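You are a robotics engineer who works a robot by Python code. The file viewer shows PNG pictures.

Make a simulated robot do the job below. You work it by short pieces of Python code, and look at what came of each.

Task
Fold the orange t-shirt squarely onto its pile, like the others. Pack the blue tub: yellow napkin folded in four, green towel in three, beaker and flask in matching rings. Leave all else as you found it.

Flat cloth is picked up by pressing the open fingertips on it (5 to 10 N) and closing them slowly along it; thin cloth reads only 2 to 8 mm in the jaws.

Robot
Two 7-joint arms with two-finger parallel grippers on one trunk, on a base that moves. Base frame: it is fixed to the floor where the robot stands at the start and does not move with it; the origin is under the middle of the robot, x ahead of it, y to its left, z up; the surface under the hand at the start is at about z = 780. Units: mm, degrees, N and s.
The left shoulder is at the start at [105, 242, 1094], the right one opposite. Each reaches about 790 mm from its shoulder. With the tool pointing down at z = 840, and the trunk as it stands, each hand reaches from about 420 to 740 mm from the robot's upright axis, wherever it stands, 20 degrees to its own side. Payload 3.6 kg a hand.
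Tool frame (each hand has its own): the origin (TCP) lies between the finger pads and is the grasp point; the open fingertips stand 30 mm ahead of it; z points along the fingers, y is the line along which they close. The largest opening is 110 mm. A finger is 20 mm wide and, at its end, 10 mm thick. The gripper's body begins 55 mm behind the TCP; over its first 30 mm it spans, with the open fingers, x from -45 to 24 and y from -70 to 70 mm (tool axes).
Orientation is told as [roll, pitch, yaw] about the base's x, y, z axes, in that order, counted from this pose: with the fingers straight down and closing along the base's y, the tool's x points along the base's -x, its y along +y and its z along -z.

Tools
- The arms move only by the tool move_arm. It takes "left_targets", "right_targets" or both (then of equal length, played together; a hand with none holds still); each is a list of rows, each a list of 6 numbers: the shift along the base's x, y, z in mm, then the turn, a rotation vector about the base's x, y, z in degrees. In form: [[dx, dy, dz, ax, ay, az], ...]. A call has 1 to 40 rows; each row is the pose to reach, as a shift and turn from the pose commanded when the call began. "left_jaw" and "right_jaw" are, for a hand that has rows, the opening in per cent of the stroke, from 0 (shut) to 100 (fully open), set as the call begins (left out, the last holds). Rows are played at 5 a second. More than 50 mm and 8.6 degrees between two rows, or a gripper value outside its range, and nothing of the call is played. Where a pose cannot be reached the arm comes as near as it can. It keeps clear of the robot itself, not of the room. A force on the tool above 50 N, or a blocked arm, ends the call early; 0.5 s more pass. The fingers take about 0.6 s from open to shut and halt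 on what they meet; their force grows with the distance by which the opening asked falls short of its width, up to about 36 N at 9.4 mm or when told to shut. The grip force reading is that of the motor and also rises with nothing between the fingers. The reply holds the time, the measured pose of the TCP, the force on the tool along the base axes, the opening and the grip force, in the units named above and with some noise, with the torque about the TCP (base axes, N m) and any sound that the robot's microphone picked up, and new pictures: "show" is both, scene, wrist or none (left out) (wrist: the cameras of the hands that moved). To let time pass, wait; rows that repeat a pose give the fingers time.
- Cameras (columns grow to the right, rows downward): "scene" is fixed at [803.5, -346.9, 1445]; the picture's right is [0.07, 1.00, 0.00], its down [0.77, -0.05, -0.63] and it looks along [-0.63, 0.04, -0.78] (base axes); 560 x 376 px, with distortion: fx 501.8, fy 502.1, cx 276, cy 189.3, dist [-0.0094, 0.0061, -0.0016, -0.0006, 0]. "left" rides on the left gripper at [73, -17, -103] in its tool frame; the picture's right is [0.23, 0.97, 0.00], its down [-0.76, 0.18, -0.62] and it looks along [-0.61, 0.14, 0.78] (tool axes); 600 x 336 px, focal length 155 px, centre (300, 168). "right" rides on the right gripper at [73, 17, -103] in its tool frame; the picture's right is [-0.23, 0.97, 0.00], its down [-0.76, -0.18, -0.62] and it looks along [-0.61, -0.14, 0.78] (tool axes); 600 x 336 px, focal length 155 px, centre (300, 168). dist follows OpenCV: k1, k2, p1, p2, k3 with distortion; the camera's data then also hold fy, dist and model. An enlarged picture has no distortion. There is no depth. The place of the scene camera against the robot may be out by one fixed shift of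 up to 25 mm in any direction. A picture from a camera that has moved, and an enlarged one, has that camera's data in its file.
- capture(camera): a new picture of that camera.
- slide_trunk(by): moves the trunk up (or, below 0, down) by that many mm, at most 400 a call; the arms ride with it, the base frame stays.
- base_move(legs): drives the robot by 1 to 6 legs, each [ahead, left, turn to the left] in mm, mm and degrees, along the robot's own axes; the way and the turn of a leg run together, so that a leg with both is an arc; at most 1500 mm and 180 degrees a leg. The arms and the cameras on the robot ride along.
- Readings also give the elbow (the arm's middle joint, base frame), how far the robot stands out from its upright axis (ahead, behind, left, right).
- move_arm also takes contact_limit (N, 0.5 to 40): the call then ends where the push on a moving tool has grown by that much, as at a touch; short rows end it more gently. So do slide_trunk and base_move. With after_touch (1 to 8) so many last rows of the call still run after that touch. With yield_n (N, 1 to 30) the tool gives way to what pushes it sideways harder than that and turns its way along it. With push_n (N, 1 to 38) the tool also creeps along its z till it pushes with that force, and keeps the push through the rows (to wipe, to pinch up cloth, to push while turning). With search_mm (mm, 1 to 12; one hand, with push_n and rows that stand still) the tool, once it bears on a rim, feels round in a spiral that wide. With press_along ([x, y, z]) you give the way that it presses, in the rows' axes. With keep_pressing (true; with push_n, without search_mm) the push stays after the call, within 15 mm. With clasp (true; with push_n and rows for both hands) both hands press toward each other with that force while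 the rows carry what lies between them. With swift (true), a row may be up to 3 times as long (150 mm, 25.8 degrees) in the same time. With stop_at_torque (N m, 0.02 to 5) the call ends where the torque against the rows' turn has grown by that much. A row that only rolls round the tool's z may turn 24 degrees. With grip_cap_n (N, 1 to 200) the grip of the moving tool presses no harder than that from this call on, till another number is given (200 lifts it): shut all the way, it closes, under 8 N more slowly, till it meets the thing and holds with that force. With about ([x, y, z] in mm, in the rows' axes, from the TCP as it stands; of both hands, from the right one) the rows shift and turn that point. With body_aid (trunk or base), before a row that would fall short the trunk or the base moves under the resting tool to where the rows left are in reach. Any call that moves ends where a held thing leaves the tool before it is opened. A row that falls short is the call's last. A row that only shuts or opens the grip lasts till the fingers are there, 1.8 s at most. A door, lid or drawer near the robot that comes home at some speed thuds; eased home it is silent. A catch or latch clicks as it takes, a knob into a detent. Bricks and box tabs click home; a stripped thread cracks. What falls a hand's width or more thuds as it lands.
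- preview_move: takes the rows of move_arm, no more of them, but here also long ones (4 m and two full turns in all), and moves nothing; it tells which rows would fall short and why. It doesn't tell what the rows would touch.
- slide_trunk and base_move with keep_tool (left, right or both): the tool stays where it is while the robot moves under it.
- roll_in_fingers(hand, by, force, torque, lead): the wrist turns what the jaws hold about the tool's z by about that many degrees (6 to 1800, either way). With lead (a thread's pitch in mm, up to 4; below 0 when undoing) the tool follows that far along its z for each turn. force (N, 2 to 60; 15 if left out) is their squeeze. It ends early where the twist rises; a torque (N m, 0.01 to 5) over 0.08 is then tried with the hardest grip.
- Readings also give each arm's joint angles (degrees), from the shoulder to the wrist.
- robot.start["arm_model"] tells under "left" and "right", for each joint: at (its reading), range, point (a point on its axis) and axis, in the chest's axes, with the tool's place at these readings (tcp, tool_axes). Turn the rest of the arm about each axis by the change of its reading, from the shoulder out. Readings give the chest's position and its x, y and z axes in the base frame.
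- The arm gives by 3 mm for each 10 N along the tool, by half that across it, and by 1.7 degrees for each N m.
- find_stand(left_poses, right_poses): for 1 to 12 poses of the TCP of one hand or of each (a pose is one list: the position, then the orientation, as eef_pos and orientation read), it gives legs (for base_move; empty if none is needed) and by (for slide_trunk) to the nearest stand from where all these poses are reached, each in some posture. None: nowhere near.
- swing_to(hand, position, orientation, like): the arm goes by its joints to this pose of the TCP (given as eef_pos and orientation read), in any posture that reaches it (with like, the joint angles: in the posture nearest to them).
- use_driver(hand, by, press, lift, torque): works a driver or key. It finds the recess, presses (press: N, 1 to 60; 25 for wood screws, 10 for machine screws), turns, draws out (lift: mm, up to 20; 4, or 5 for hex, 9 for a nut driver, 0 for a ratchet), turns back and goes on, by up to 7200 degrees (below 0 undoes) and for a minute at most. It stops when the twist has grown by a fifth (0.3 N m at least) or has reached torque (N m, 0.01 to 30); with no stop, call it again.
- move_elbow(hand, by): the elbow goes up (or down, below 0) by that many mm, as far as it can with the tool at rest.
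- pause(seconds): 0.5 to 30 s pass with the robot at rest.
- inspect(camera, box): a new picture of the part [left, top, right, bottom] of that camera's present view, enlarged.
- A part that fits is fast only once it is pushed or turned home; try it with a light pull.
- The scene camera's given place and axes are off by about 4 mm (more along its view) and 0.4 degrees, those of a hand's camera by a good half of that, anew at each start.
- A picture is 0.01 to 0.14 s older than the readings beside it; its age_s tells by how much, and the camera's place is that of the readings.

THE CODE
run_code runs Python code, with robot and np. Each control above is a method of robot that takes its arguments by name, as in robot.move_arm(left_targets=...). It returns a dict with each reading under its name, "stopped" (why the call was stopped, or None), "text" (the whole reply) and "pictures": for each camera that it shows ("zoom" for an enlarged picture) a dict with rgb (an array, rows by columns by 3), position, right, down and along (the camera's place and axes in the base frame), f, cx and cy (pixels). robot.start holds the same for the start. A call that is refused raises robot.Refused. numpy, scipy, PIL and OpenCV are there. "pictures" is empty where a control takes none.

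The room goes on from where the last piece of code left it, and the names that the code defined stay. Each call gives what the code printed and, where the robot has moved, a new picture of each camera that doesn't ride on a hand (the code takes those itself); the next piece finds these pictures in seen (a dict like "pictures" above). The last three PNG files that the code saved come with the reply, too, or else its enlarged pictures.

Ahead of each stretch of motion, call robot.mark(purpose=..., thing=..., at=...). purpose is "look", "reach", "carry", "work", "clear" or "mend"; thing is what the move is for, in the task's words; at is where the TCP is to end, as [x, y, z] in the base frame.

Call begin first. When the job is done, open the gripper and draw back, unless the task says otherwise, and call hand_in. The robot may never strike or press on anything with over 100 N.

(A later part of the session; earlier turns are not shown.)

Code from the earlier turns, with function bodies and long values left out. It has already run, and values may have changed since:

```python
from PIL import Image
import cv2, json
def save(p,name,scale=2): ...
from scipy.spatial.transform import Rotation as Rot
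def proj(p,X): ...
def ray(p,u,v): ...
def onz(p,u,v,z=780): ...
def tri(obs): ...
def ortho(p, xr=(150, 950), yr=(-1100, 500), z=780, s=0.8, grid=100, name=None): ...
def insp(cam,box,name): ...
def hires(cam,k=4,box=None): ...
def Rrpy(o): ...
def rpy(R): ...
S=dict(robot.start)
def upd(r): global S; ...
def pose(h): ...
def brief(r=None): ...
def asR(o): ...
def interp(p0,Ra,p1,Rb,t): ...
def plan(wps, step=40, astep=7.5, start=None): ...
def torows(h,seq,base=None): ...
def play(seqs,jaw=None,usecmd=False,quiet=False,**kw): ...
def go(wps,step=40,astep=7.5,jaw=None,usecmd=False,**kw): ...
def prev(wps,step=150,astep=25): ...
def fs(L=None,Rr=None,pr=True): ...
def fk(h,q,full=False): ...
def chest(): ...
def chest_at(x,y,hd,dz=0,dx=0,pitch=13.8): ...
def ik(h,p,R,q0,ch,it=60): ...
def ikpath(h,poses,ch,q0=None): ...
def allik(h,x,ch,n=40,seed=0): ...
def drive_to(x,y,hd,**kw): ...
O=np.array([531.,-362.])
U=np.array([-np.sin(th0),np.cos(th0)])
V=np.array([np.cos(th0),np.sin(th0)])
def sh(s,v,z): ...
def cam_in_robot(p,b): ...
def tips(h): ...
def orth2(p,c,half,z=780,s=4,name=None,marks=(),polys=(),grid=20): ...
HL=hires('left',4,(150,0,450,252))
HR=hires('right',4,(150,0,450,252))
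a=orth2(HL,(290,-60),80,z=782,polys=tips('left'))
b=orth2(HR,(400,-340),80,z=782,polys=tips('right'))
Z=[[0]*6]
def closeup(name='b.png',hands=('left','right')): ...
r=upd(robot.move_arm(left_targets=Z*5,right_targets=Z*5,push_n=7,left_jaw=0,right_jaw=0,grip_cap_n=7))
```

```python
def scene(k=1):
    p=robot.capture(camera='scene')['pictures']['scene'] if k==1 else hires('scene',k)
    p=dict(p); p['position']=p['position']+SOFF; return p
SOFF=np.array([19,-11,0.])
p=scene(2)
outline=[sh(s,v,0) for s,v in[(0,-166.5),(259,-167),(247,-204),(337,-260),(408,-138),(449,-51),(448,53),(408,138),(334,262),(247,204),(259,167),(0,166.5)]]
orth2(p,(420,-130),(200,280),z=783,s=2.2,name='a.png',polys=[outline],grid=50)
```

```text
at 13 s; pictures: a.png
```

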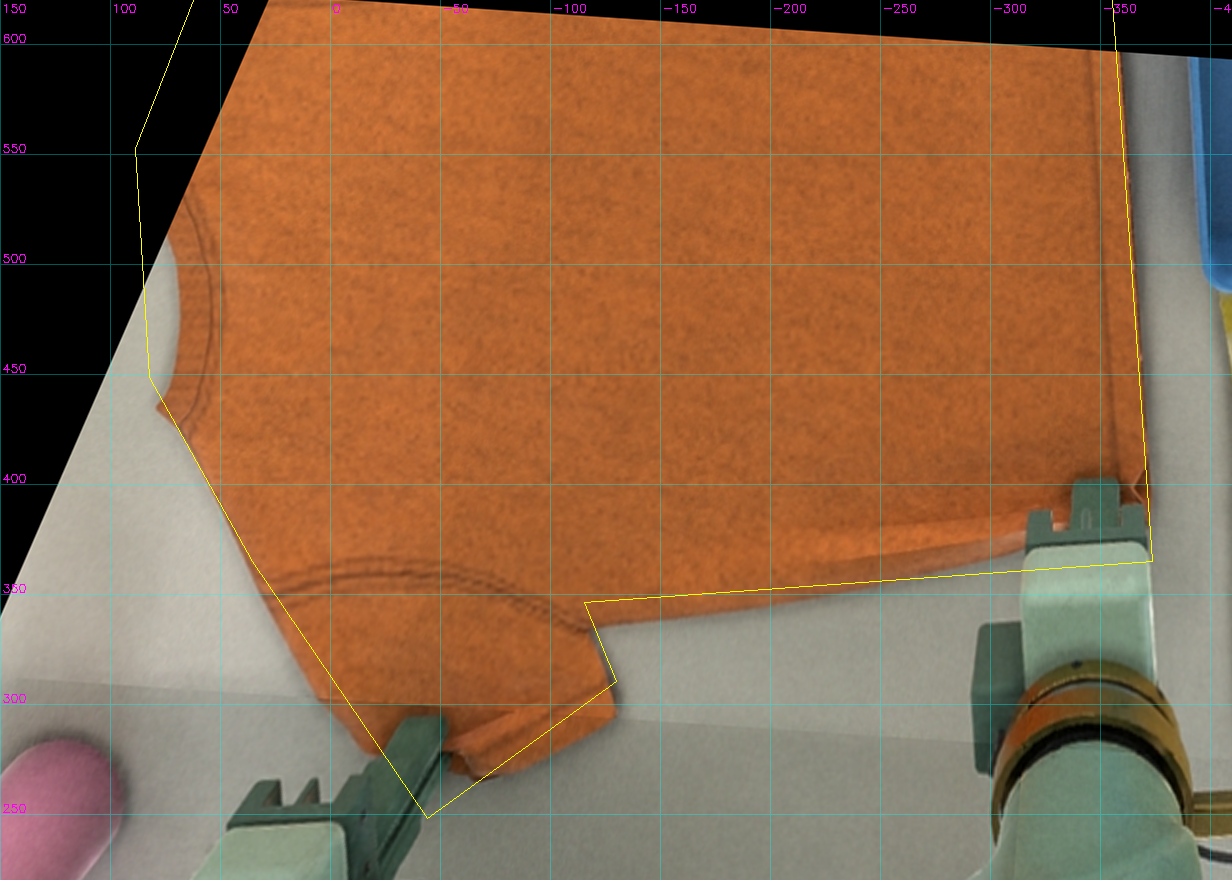

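```python
ZOFF={'left':-1.0,'right':3.0}   # told z minus true z
def tip(h):
    p,R=pose(h); return p+30*R[:,2]
def tp(tipxyz,R): return (np.array(tipxyz,float)-30*R[:,2],R)
def rot(ax,deg):
    ax=np.r_[ax,0][:3] if len(ax)==2 else np.array(ax,float)
    return Rot.from_rotvec(ax/np.linalg.norm(ax)*np.radians(deg)).as_matrix()
def arc(h,end,hpk,Rend,n=16,t0=None,R0_=None):
    a=tip(h) if t0 is None else np.array(t0,float); Ra=pose(h)[1] if R0_ is None else R0_; out=[]; end=np.array(end,float)
    for k in range(1,n+1):
        t=k/n; ph=np.pi*t; f=(1-np.cos(ph))/2
        P_=a+(end-a)*f; P_[2]+=hpk*np.sin(ph)
        out.append(tp(P_,interp(a,Ra,a,Rend,t)[1]))
    return out
def prevseq(seqs):
    r=robot.preview_move(**{h+'_targets':torows(h,seqs[h][:40]) for h in seqs}); print(r['text']); return 'every row is in reach' in r['text']
seqs={'left':arc('left',sh(333,18,799),92,rot(U,22)@Rrpy([0,0,-86])),
      'right':arc('right',sh(20,-73,803),26,rot(U,35)@Rrpy([0,0,94]))}
if prevseq(seqs):
    play(seqs,grip_cap_n=15)
    closeup()
    orth2(scene(2),(420,-130),(200,280),z=786,s=2.2,name='a.png',polys=[[sh(0,-102.5,0),sh(450,-102.5,0),sh(450,73.5,0),sh(0,73.5,0)]],grid=50)
```

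```text
every row is in reach
t 17.7 stopped: None base [-52.2, -167.1, 3.9] trunk [-212.0, 552.0]
  left [536.0, -27.3, 824.9] [-22.3, 0.3, -85.9] F [-0.4, -0.7, 0.1] w 2.3 gf 13.3 elb [339.1, 82.9, 1019.0] q [88, 1, -67, 35, 127, -139, -4]
  right [473.6, -346.6, 825.0] [35.3, 0.0, 94.4] F [0.1, 0.1, -0.2] w 4.4 gf 12.9 elb [364.1, -504.1, 1073.9] q [102, 28, -110, 68, 160, -122, -11]
  > left joints allow a turn about the tool's z of: [180.0, -190.0]
  > right joints allow a turn about the tool's z of: [190.0, -190.0]
at 18 s; pictures: scene, b.png, a.png
```

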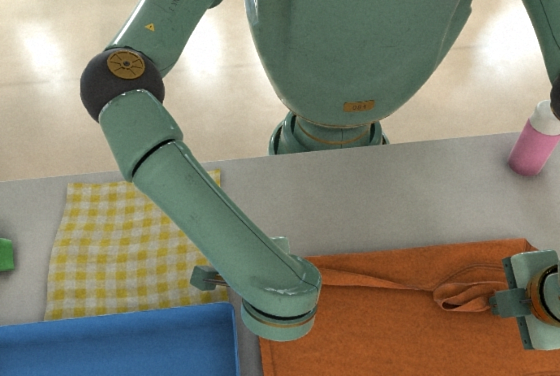

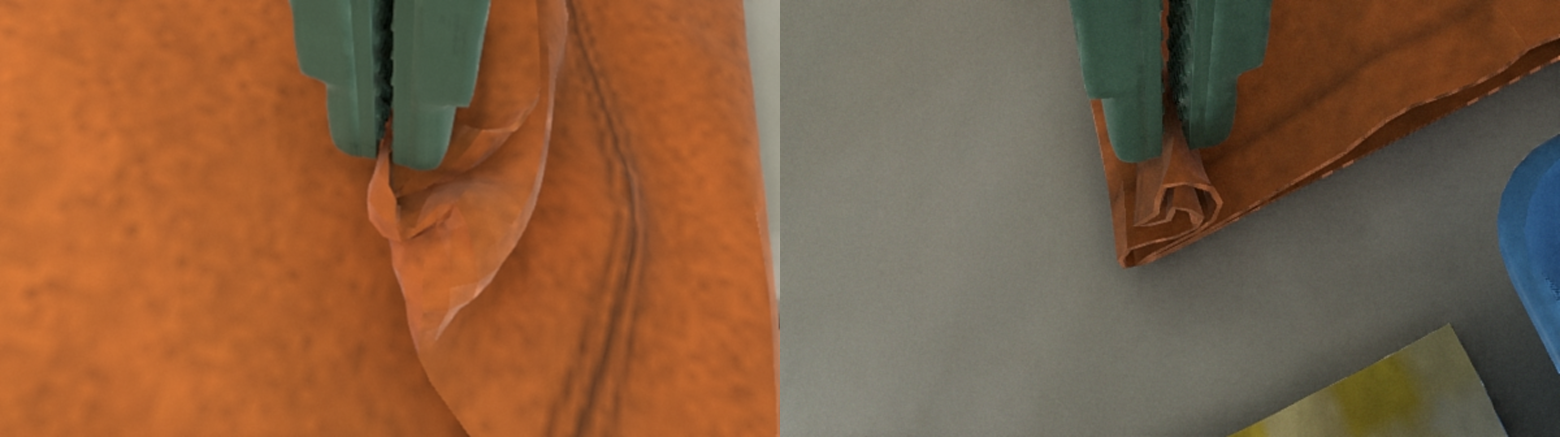

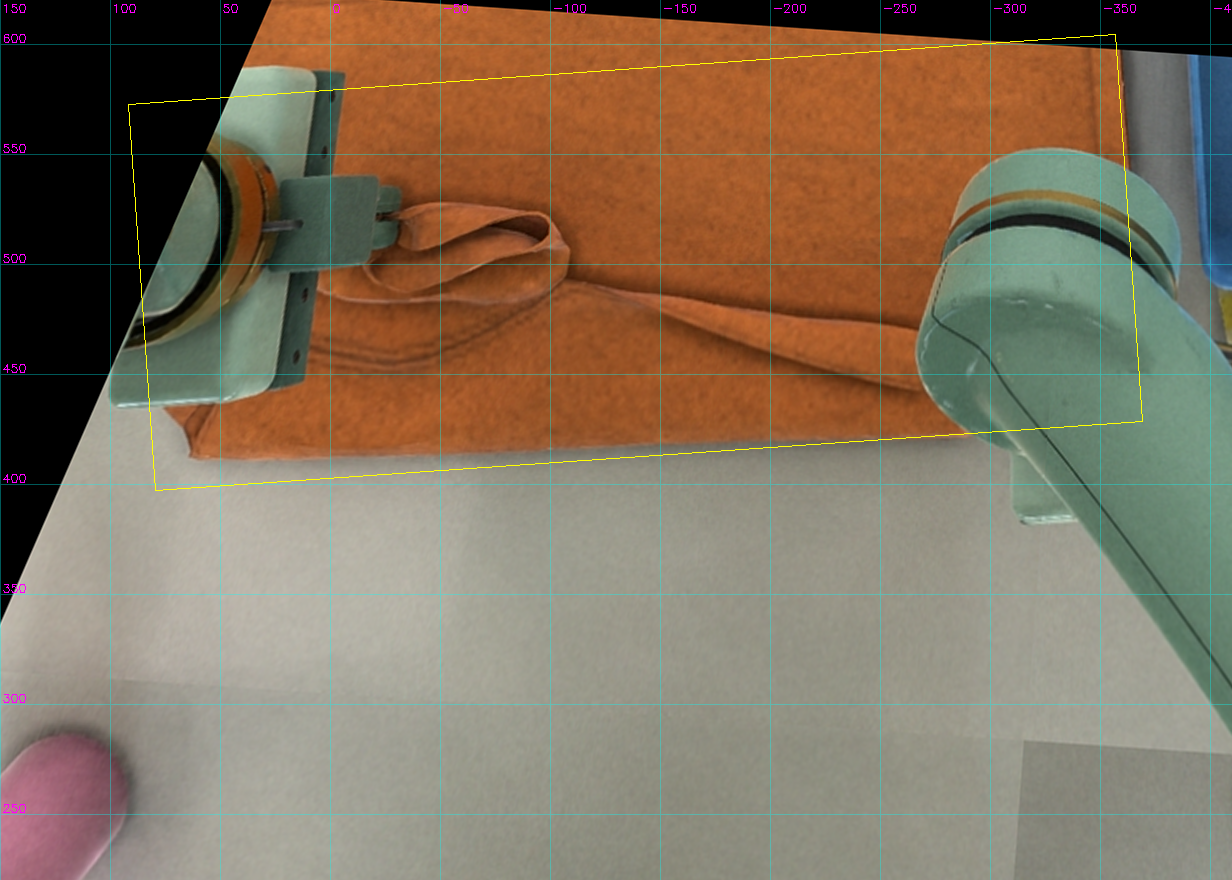

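```python
robot.mark(purpose='clear',thing='orange t-shirt, near side fold',at=sh(333,70,825).round().tolist())
w={'left':[tp(sh(333,32,797),rot(U,14)@Rrpy([0,0,-86]))],'right':[tp(sh(20,-60,802),rot(U,22)@Rrpy([0,0,94]))]}
go(w,step=5,jaw={'left':26,'right':26})
closeup()
orth2(scene(2),(480,-130),(130,280),z=786,s=2.2,name='a.png',polys=[[sh(0,-102.5,0),sh(450,-102.5,0),sh(450,73.5,0),sh(0,73.5,0)]],grid=50)
```

```text
t 18.7 stopped: None base [-52.2, -167.1, 3.9] trunk [-212.0, 552.0]
  left [547.2, -27.7, 825.7] [-14.0, 0.1, -85.9] F [-0.1, -0.5, 0.4] w 28.1 gf 0.0 elb [335.1, 108.1, 1010.1] q [86, 6, -67, 46, 119, -131, -5]
  right [480.8, -346.1, 829.4] [22.0, -0.1, 94.0] F [-0.3, 0.1, -0.2] w 28.3 gf 0.1 elb [351.0, -536.1, 1082.0] q [103, 35, -105, 81, 143, -110, -10]
  > left joints allow a turn about the tool's z of: [180.0, -190.0]
  > right joints allow a turn about the tool's z of: [210.0, -200.0]
at 19 s; pictures: scene, b.png, a.png
```

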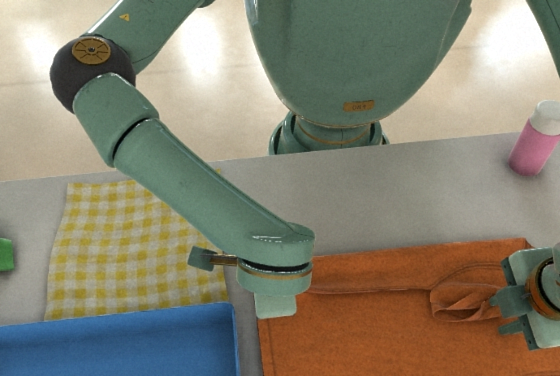

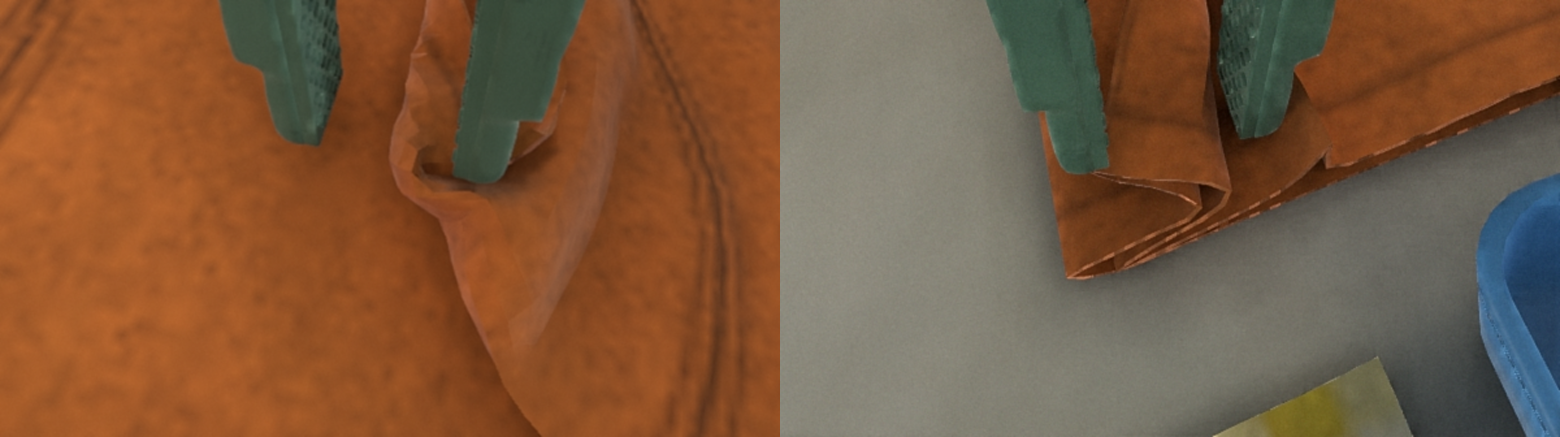

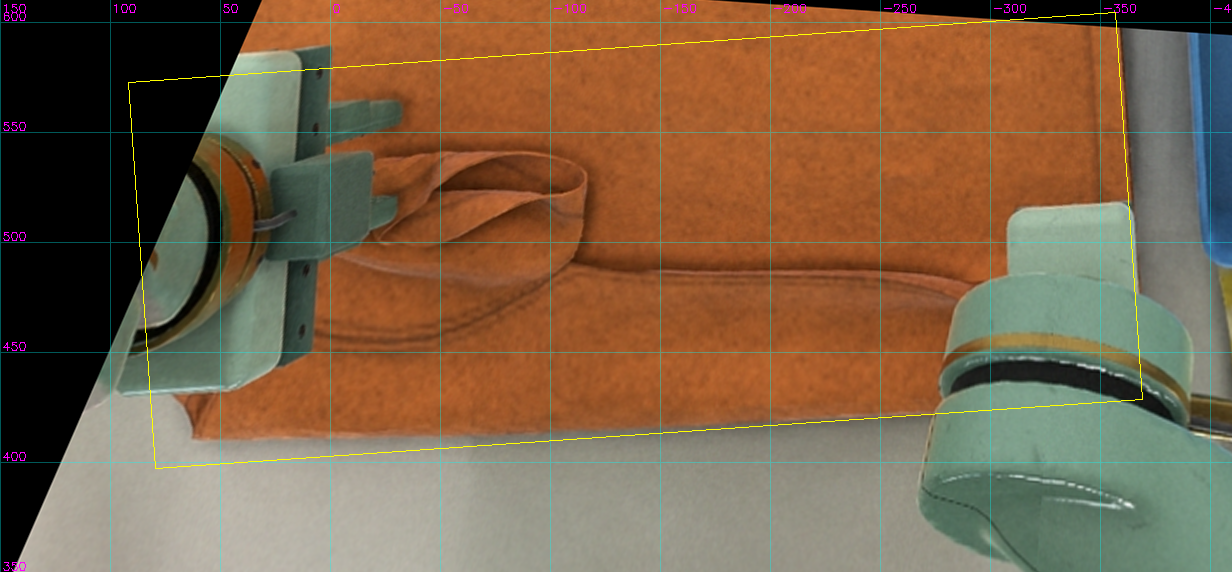

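```python
RL=Rrpy([0,0,-86]); RR=Rrpy([0,0,94])
w={'left':[tp(sh(333,42,793),rot(U,5)@RL),tp(sh(333,75,791),RL),tp(sh(333,95,797),RL),tp(sh(333,105,840),RL)],
   'right':[tp(sh(20,-58,795),rot(U,8)@RR),tp(sh(20,-20,794),RR),tp(sh(20,-2,799),RR),tp(sh(20,15,843),RR)]}
seqs=plan(w,step=[6,9,9,25])
if prevseq(seqs):
    play(seqs)
    closeup()
    orth2(scene(2),(480,-130),(130,280),z=786,s=2.2,name='a.png',polys=[[sh(0,-102.5,0),sh(450,-102.5,0),sh(450,73.5,0),sh(0,73.5,0)]],grid=50)
```

```text
every row is in reach
t 21.4 stopped: None base [-52.2, -167.1, 3.9] trunk [-212.0, 552.0]
  left [612.6, -22.1, 870.0] [0.1, -0.2, -86.1] F [0.0, -0.5, -0.1] w 28.1 gf 0.0 elb [343.0, 86.0, 1041.0] q [92, 1, -60, 37, 100, -119, -19]
  right [544.6, -340.8, 873.4] [0.3, -0.4, 93.8] F [0.2, 0.0, -0.2] w 28.3 gf 0.2 elb [345.0, -547.9, 1101.1] q [106, 38, -99, 86, 123, -99, -12]
  > left joints allow a turn about the tool's z of: [150.0, -190.0]
  > right joints allow a turn about the tool's z of: [200.0, -170.0]
at 21 s; pictures: scene, b.png, a.png
```

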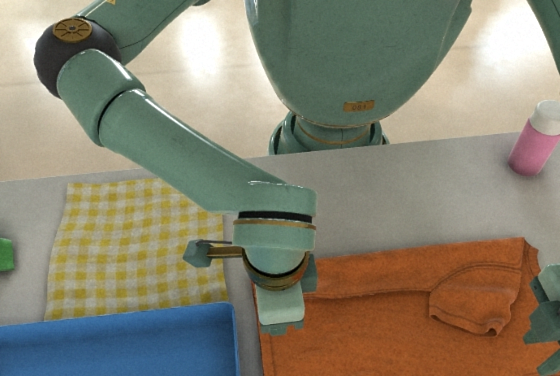

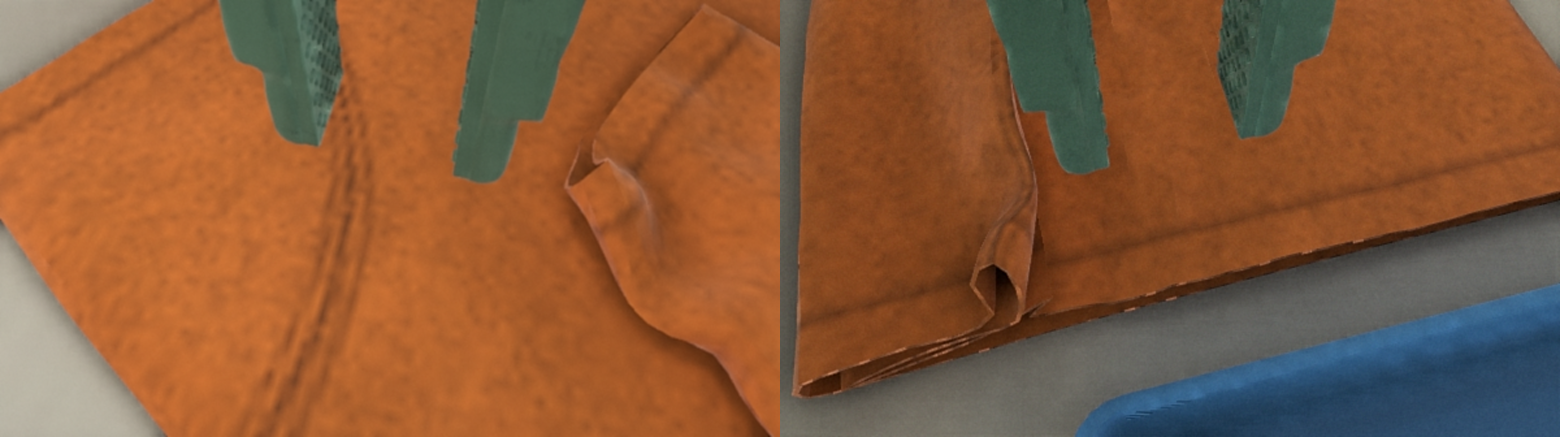

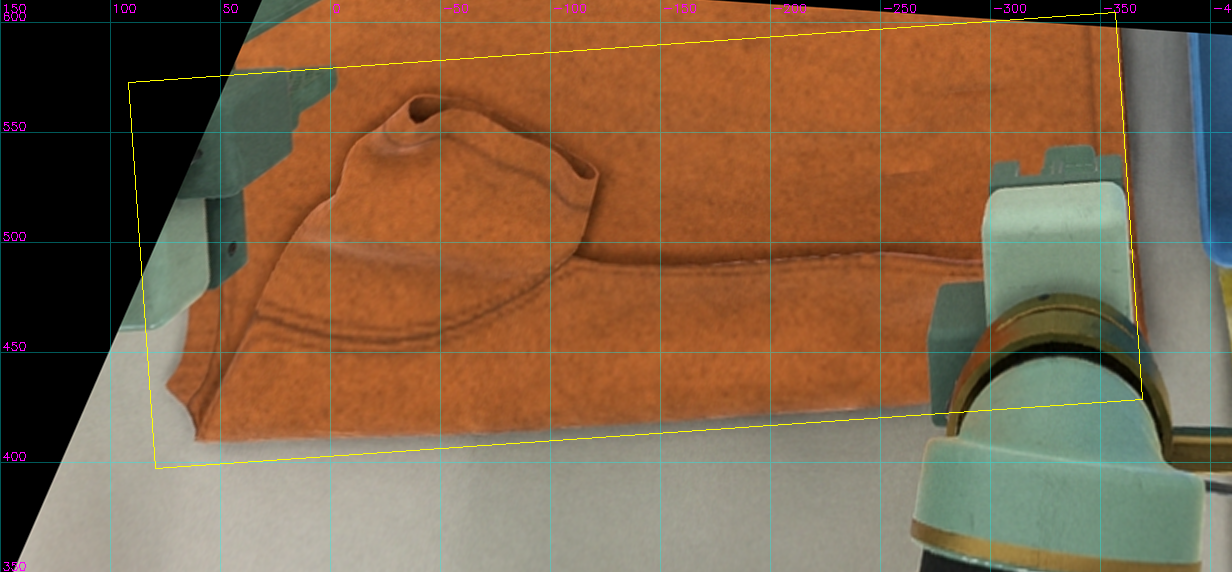

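```python
for b in [(25,-190,-5),(25,-220,-6),(25,-160,-8)]:
    ch=chest_at(*b); print(b)
    ikpath('left',[[612,-22,870,0,0,-86],[738,-12,845,0,0,-86],[738,-12,812,0,0,-86],[580,-25,920,0,0,-86],[420,-35,825,25,0,-86],[380,-35,825,0,0,-86]],ch)
    ikpath('right',[[545,-340,870,0,0,94],[665,-335,815,0,0,94],[560,-340,825,-25,0,94]],ch)
print(fs([[738,-12,812,0,0,-86]],[[665,-335,815,0,0,94]]))
```

```text
(25, -190, -5)
   left [612, -22, 870, 0, 0, -86] err 0 0 [78, 36, -58, 90, 118, -134, 14] [414. 178. 993.]
   left [738, -12, 845, 0, 0, -86] err 0 0 [87, 12, -47, 34, 88, -118, -28] [ 457.   57. 1025.]
   left [738, -12, 812, 0, 0, -86] err 0 0 [86, 11, -49, 29, 85, -111, -33] [ 455.   49. 1016.]
   left [580, -25, 920, 0, 0, -86] err 0 0 [80, 37, -54, 99, 135, -149, 33] [ 413.  187. 1005.]
   left [420, -35, 825, 25, 0, -86] err 17 4 [38, 36, -47, 142, 99, -162, 55] [294. 195. 863.]
   left [380, -35, 825, 0, 0, -86] err 0 0 [47, 44, -49, 142, 128, -156, 62] [317. 224. 903.]
   right [545, -340, 870, 0, 0, 94] err 0 0 [107, 26, -100, 95, 122, -97, -1] [ 391. -581. 1105.]
   right [665, -335, 815, 0, 0, 94] err 0 0 [97, 7, -96, 48, 119, -96, -29] [ 418. -479. 1053.]
   right [560, -340, 825, -25, 0, 94] err 0 0 [102, 31, -106, 109, 80, -80, 12] [ 378. -604. 1077.]
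(25, -220, -6)
   left [612, -22, 870, 0, 0, -86] err 0 0 [77, 41, -57, 92, 119, -133, 11] [405. 170. 996.]
   left [738, -12, 845, 0, 0, -86] err 0 0 [85, 18, -47, 39, 91, -120, -28] [ 456.   52. 1017.]
   left [738, -12, 812, 0, 0, -86] err 0 0 [83, 17, -48, 35, 87, -114, -33] [ 454.   46. 1007.]
   left [580, -25, 920, 0, 0, -86] err 0 0 [79, 44, -53, 101, 134, -146, 28] [ 402.  181. 1010.]
   left [420, -35, 825, 25, 0, -86] err 26 5 [28, 36, -32, 142, 98, -162, 43] [262. 169. 848.]
   left [380, -35, 825, 0, 0, -86] err 6 1 [37, 47, -36, 142, 134, -162, 60] [290. 208. 896.]
   right [545, -340, 870, 0, 0, 94] err 0 0 [107, 20, -100, 91, 122, -97, 0] [ 398. -585. 1105.]
   right [665, -335, 815, 0, 0, 94] err 0 0 [96, 0, -95, 40, 119, -97, -29] [ 415. -475. 1051.]
   right [560, -340, 825, -25, 0, 94] err 0 0 [102, 24, -106, 106, 81, -81, 14] [ 388. -608. 1079.]
(25, -160, -8)
   left [612, -22, 870, 0, 0, -86] err 0 0 [78, 37, -59, 92, 119, -133, 19] [430. 193. 994.]
   left [738, -12, 845, 0, 0, -86] err 0 0 [85, 16, -48, 42, 92, -122, -20] [ 465.   84. 1012.]
   left [738, -12, 812, 0, 0, -86] err 0 0 [83, 15, -48, 38, 88, -115, -25] [ 463.   78. 1002.]
   left [580, -25, 920, 0, 0, -86] err 0 0 [81, 39, -56, 101, 134, -146, 35] [ 431.  202. 1010.]
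   left [420, -35, 825, 25, 0, -86] err 17 4 [48, 38, -58, 142, 103, -162, 67] [344. 212. 886.]
   left [380, -35, 825, 0, 0, -86] err 1 0 [50, 42, -53, 142, 128, -155, 68] [348. 230. 904.]
   right [545, -340, 870, 0, 0, 94] err 0 0 [106, 26, -100, 93, 122, -98, -6] [ 371. -567. 1103.]
   right [665, -335, 815, 0, 0, 94] err 0 0 [96, 4, -95, 42, 118, -97, -34] [ 404. -453. 1051.]
   right [560, -340, 825, -25, 0, 94] err 0 0 [100, 32, -104, 108, 80, -79, 5] [ 353. -595. 1071.]
(None, None)
at 21 s; pictures: scene
```

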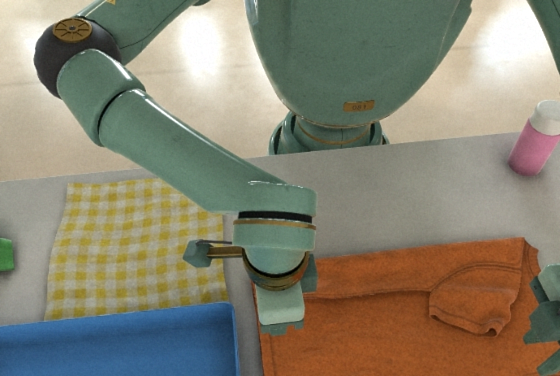

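```python
robot.mark(purpose='reach',thing='orange t-shirt, far sleeve and hem corner',at=[738,-12,812])
drive_to(22,-155,-7,keep_tool='both')
w={'left':[([738,-12,848],[0,0,-86])],'right':[([667,-333,850],[0,0,94])]}
r=prev(w)
if 'every row' in r['text']:
    go(w,step=35,jaw={'left':24,'right':24})
    HL=hires('left',4,(0,0,600,252)); HR=hires('right',4,(0,0,600,252))
    a=orth2(HL,(700,-10),(100,80),z=784,polys=tips('left')); b=orth2(HR,(620,-320),(100,80),z=787,polys=tips('right'))
    Image.fromarray(np.hstack([a,b])).save('a.png')
```

```text
t 23.6 stopped: None base [20.4, -147.9, -6.7] trunk [-212.0, 551.0]
  left [611.4, -19.8, 870.1] [0.4, -0.1, -86.0] F [-0.5, -0.5, 0.2] w 28.1 gf 0.1 elb [427.1, 198.1, 1005.0] q [82, 34, -64, 89, 117, -129, 16]
  right [544.0, -338.6, 873.3] [0.1, -0.4, 93.9] F [-0.5, -0.4, -0.1] w 28.3 gf 0.1 elb [366.2, -563.9, 1105.9] q [107, 29, -100, 94, 122, -97, -7]
every row is in reach
t 24.8 stopped: None base [20.4, -147.9, -6.7] trunk [-212.0, 551.0]
  left [737.9, -12.0, 847.8] [-0.4, -0.1, -86.1] F [-0.4, -0.4, 0.2] w 25.3 gf 0.0 elb [461.1, 72.0, 1038.0] q [90, 10, -57, 30, 95, -114, -27]
  right [666.9, -332.8, 849.5] [0.4, -0.2, 94.0] F [-0.2, 0.2, -0.1] w 25.3 gf 0.0 elb [405.2, -452.0, 1071.2] q [100, 7, -94, 44, 123, -101, -32]
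  > left joints allow a turn about the tool's z of: [140.0, -200.0]
  > right joints allow a turn about the tool's z of: [220.0, -140.0]
at 25 s; pictures: scene, a.png
```

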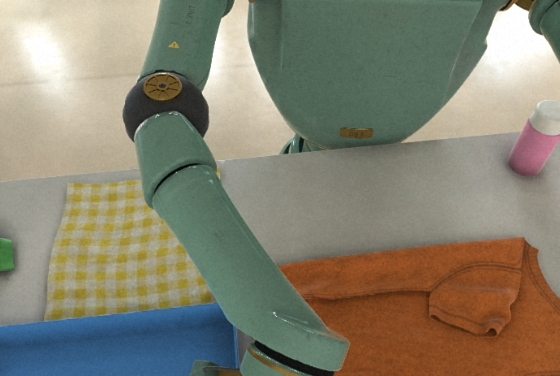

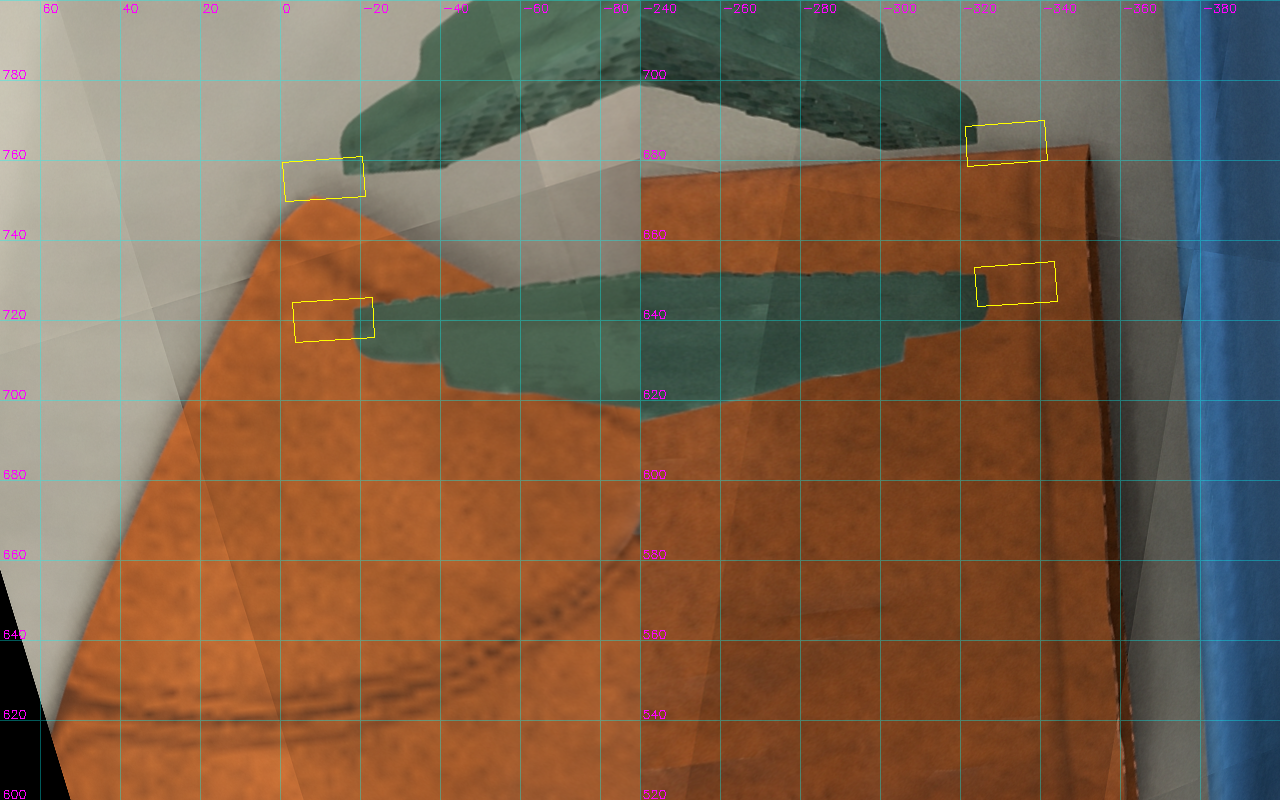

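```python
def press(hands,n=7,rows=3):
    return upd(robot.move_arm(push_n=n,**{h+'_targets':Z*rows for h in hands}))
def pinch(shifts,n=7,rows=5,cap=7):
    kw={}
    for h,d in shifts.items():
        d=np.r_[d,0][:3]
        kw[h+'_targets']=[np.r_[d*(k+1)/rows,0,0,0].round(2).tolist() for k in range(rows)]; kw[h+'_jaw']=0
    r=upd(robot.move_arm(push_n=n,grip_cap_n=cap,**kw)); brief(r); return r
go({'left':[([731,-11,816],[0,0,-86])],'right':[([664,-335,819],[0,0,94])]},step=15,quiet=True)
brief(press(['left','right']))
pinch({'left':-10*V,'right':-10*V})
closeup()
orth2(scene(2),(480,-130),(130,280),z=786,s=2.2,name='a.png',polys=[[sh(0,-102.5,0),sh(450,-102.5,0),sh(450,73.5,0),sh(0,73.5,0)]],grid=50)
```

```text
t 27.2 stopped: None base [20.4, -147.9, -6.7] trunk [-212.0, 551.0]
  left [731.0, -11.5, 813.0] [0.4, 0.0, -86.2] F [0.7, 0.1, 7.1] w 25.3 gf 0.0 elb [455.9, 81.1, 1014.8] q [86, 12, -57, 34, 92, -110, -27]
  right [664.5, -335.0, 816.4] [-0.4, 0.0, 94.0] F [1.5, -0.5, 8.1] w 25.1 gf 0.2 elb [402.8, -454.0, 1052.2] q [96, 8, -94, 44, 118, -97, -34]
  > left joints allow a turn about the tool's z of: [140.0, -200.0]
  > right joints allow a turn about the tool's z of: [220.0, -140.0]
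t 28.8 stopped: None base [20.4, -147.9, -6.7] trunk [-212.0, 551.0]
  left [720.8, -12.8, 812.8] [0.9, 0.2, -86.1] F [1.1, 0.2, 6.1] w 1.5 gf 26.6 elb [452.1, 99.0, 1003.8] q [84, 15, -57, 43, 94, -113, -21]
  right [655.2, -335.2, 816.7] [-0.5, 0.1, 94.2] F [0.6, -0.8, 7.2] w 2.1 gf 25.0 elb [400.9, -468.1, 1053.2] q [97, 10, -95, 50, 118, -96, -31]
  > left joints allow a turn about the tool's z of: [150.0, -190.0]
  > right joints allow a turn about the tool's z of: [220.0, -140.0]
at 29 s; pictures: scene, b.png, a.png
```

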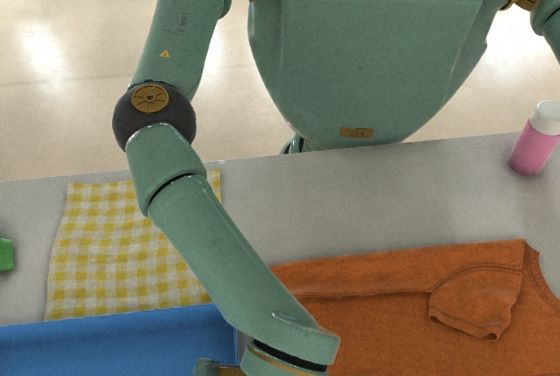

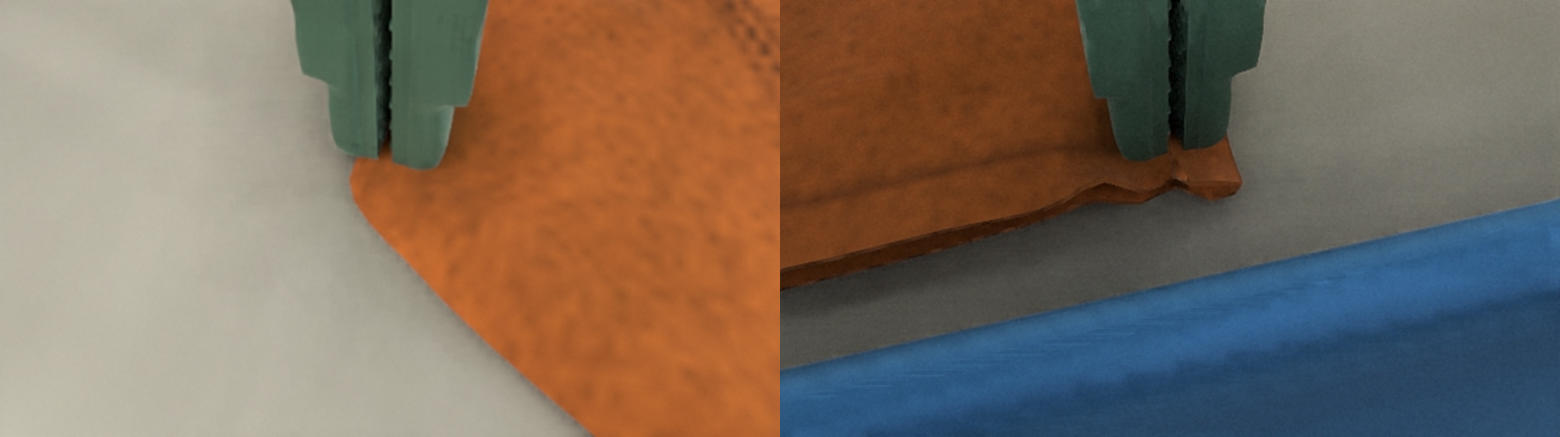

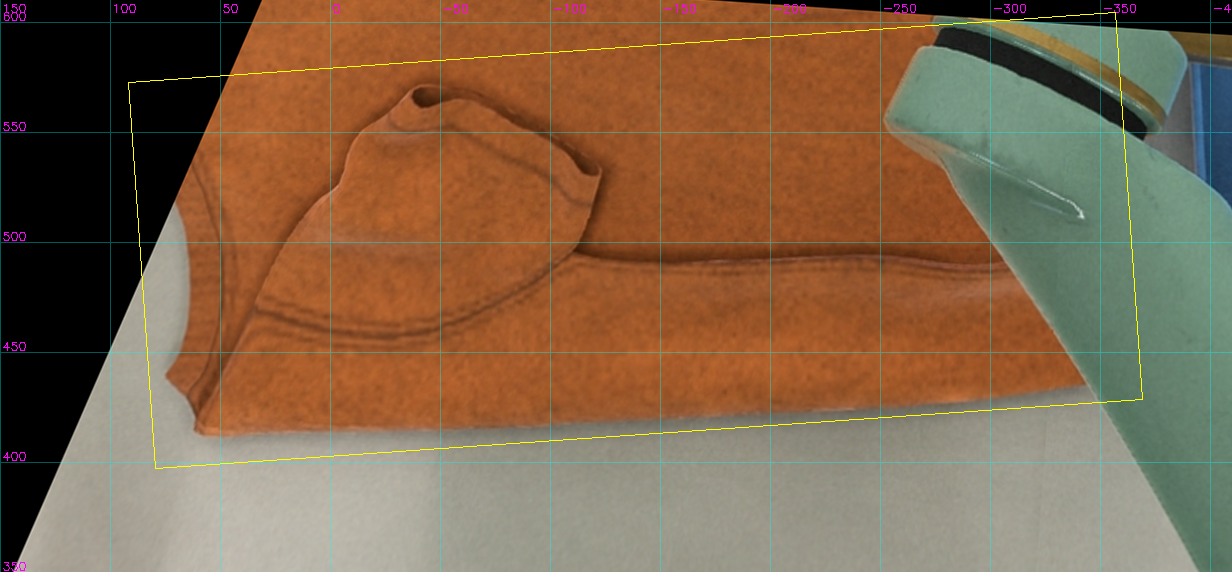

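```python
brief()
robot.mark(purpose='work',thing='orange t-shirt, far side fold',at=[440,-32,825])
pl,_=pose('left'); pr,_=pose('right')
go({'left':[(pl+np.r_[-4*V,24],RL)],'right':[(pr+np.r_[-4*V,16],RR)]},step=8,grip_cap_n=15)
closeup()
```

```text
t 28.8 stopped: None base [20.4, -147.9, -6.7] trunk [-212.0, 551.0]
  left [720.8, -12.8, 812.8] [0.9, 0.2, -86.1] F [1.1, 0.2, 6.1] w 1.5 gf 26.6 elb [452.1, 99.0, 1003.8] q [84, 15, -57, 43, 94, -113, -21]
  right [655.2, -335.2, 816.7] [-0.5, 0.1, 94.2] F [0.6, -0.8, 7.2] w 2.1 gf 25.0 elb [400.9, -468.1, 1053.2] q [97, 10, -95, 50, 118, -96, -31]
t 30.2 stopped: None base [20.4, -147.9, -6.7] trunk [-212.0, 551.0]
  left [716.7, -11.4, 833.2] [-0.6, -0.1, -85.7] F [-0.1, -0.3, -0.3] w 1.7 gf 14.5 elb [452.9, 105.1, 1010.0] q [85, 16, -56, 45, 98, -119, -17]
  right [650.3, -335.6, 829.9] [-0.1, 0.0, 93.7] F [0.1, 0.0, -0.4] w 2.1 gf 14.6 elb [400.1, -477.1, 1060.9] q [98, 12, -95, 54, 119, -98, -28]
  > left joints allow a turn about the tool's z of: [150.0, -190.0]
  > right joints allow a turn about the tool's z of: [220.0, -150.0]
at 30 s; pictures: scene, b.png
```

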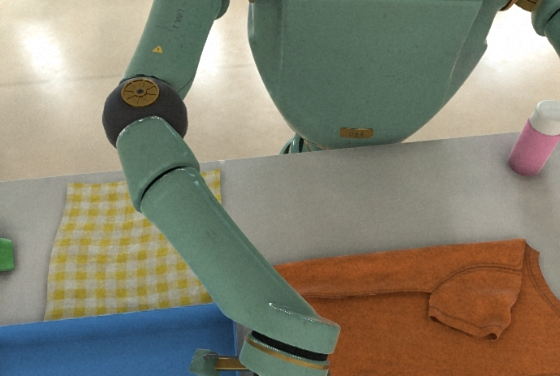

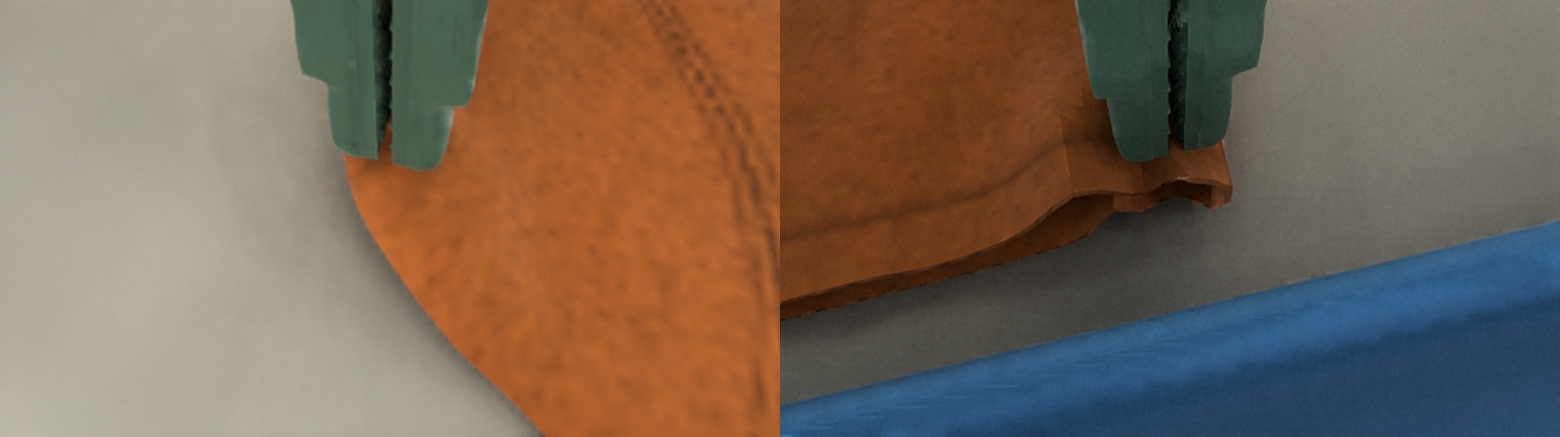

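```python
def shv(p): d=np.array(p[:2])-O; return d@U,d@V
def arc2(h,a,end,hpk,Rend,n=14,ph0=0.0):
    a=np.array(a,float); end=np.array(end,float); Ra=pose(h)[1]; out=[]
    for k in range(1,n+1):
        t=k/n; ph=ph0+(np.pi-ph0)*t; f=(1-np.cos(ph))/2
        P_=a+(end-a)*f; P_[2]+=hpk*np.sin(ph)
        out.append(tp(P_,interp(a,Ra,a,Rend,t)[1]))
    return out
seqs={'left':arc2('left',sh(336,214,783),sh(336,-24,802),85,RL,14,0.28),
      'right':arc2('right',sh(18,125.6,787),sh(18,47,801),30,RR,14,0.45)}
if prevseq(seqs):
    play(seqs)
    closeup()
    orth2(scene(2),(490,-130),(130,280),z=786,s=2.2,name='a.png',polys=[[sh(0,-94,0),sh(450,-88,0),sh(450,83,0),sh(0,80,0)]],grid=50)
```

```text
every row is in reach
t 33.5 stopped: None base [20.4, -147.9, -6.7] trunk [-212.0, 551.0]
  left [484.0, -29.4, 831.5] [-0.1, -0.2, -86.2] F [-0.3, -0.5, 0.1] w 1.7 gf 14.7 elb [392.0, 243.0, 981.0] q [74, 43, -69, 119, 115, -124, 34]
  right [577.2, -340.8, 830.6] [0.2, 0.1, 94.3] F [-0.2, -0.3, 0.0] w 2.1 gf 15.2 elb [375.9, -543.9, 1069.1] q [100, 25, -97, 82, 117, -97, -14]
  > left joints allow a turn about the tool's z of: [220.0, -140.0]
  > right joints allow a turn about the tool's z of: [210.0, -170.0]
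at 34 s; pictures: scene, b.png, a.png
```

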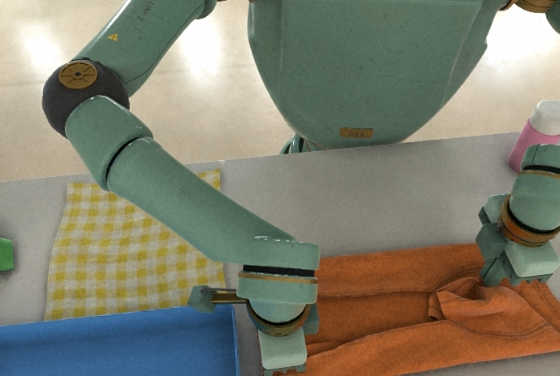

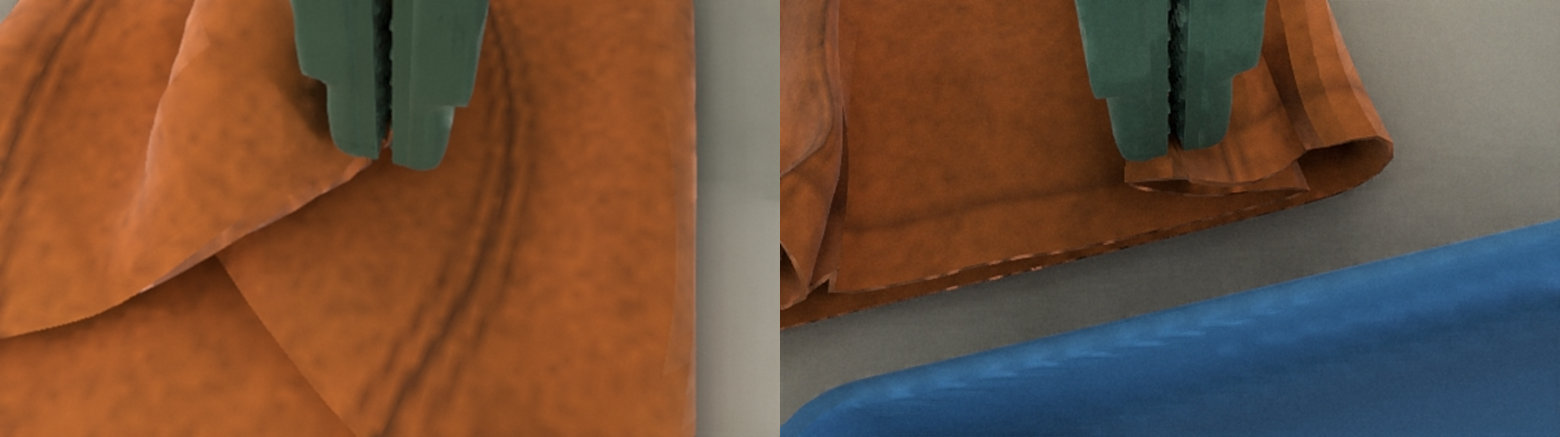

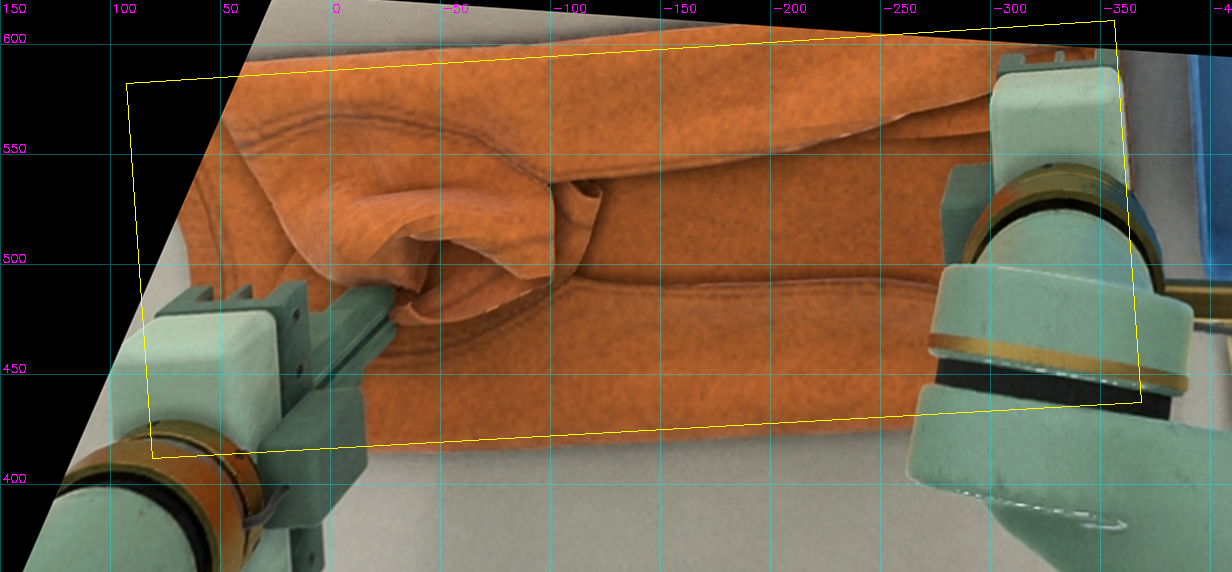

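```python
HL=hires('left',4,(0,0,600,252)); HR=hires('right',4,(0,0,600,252))
pl=[[sh(0,-94,0),sh(450,-88,0),sh(450,83,0),sh(0,80,0)]]
a=orth2(HL,(520,-10),(130,100),z=790,s=3,polys=pl); b=orth2(HR,(530,-280),(130,120),z=790,s=3,polys=pl)
Image.fromarray(np.hstack([a,b])).save('a.png')
```

```text
at 34 s; pictures: a.png
```

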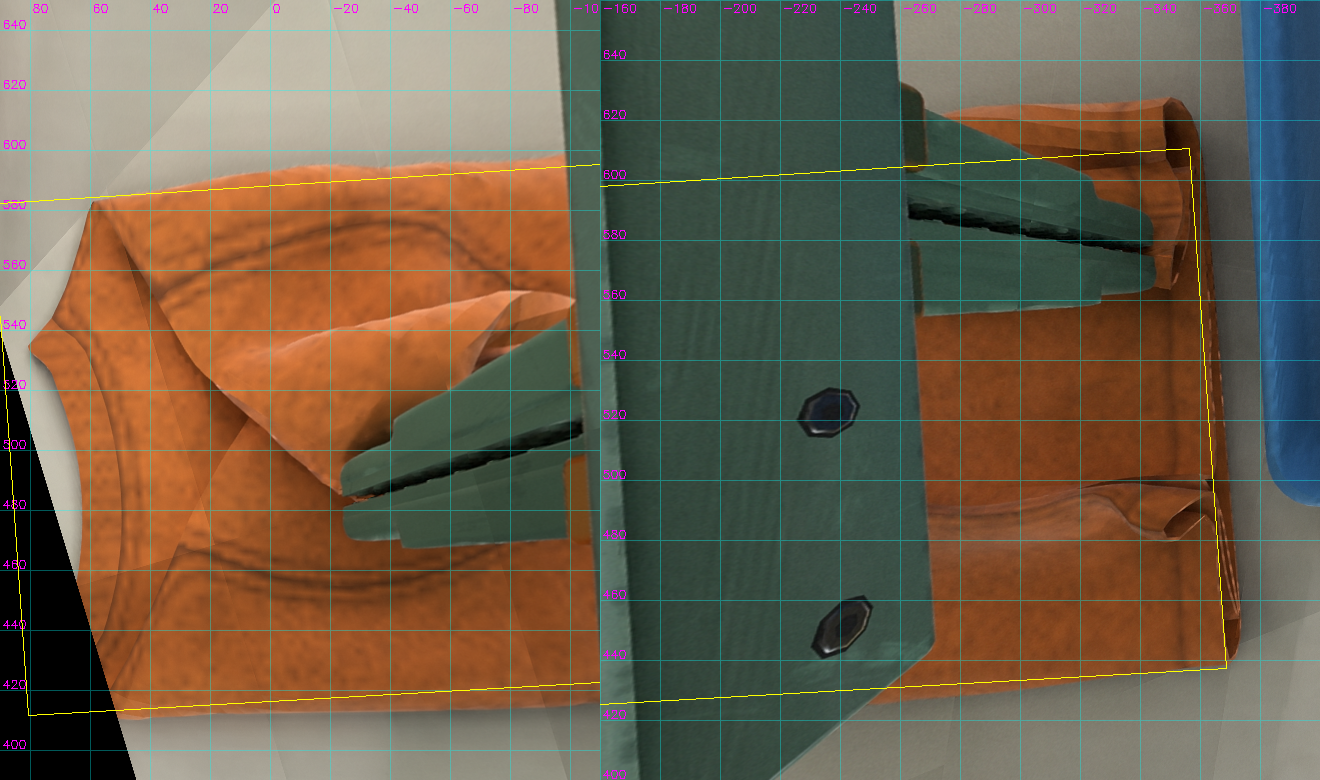

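```python
w={'left':[tp(sh(336,-32,800),RL)],'right':[tp(sh(18,15,797),RR)]}
go(w,step=8)
closeup()
HR=hires('right',4,(150,0,450,252))
b=orth2(HR,(530,-280),(130,120),z=790,s=3,polys=pl,name='a.png')
```

```text
t 35.0 stopped: None base [20.4, -147.9, -6.7] trunk [-212.0, 551.0]
  left [475.6, -29.1, 830.3] [0.0, 0.3, -85.8] F [-0.3, -0.4, 0.1] w 1.7 gf 15.1 elb [391.0, 243.9, 981.9] q [74, 44, -70, 121, 114, -124, 36]
  right [544.3, -343.0, 827.1] [0.0, 0.1, 93.8] F [0.0, -0.4, -0.5] w 2.1 gf 15.5 elb [364.9, -564.1, 1070.1] q [100, 29, -98, 92, 115, -96, -8]
  > left joints allow a turn about the tool's z of: [230.0, -140.0]
  > right joints allow a turn about the tool's z of: [200.0, -170.0]
at 35 s; pictures: scene, b.png, a.png
```

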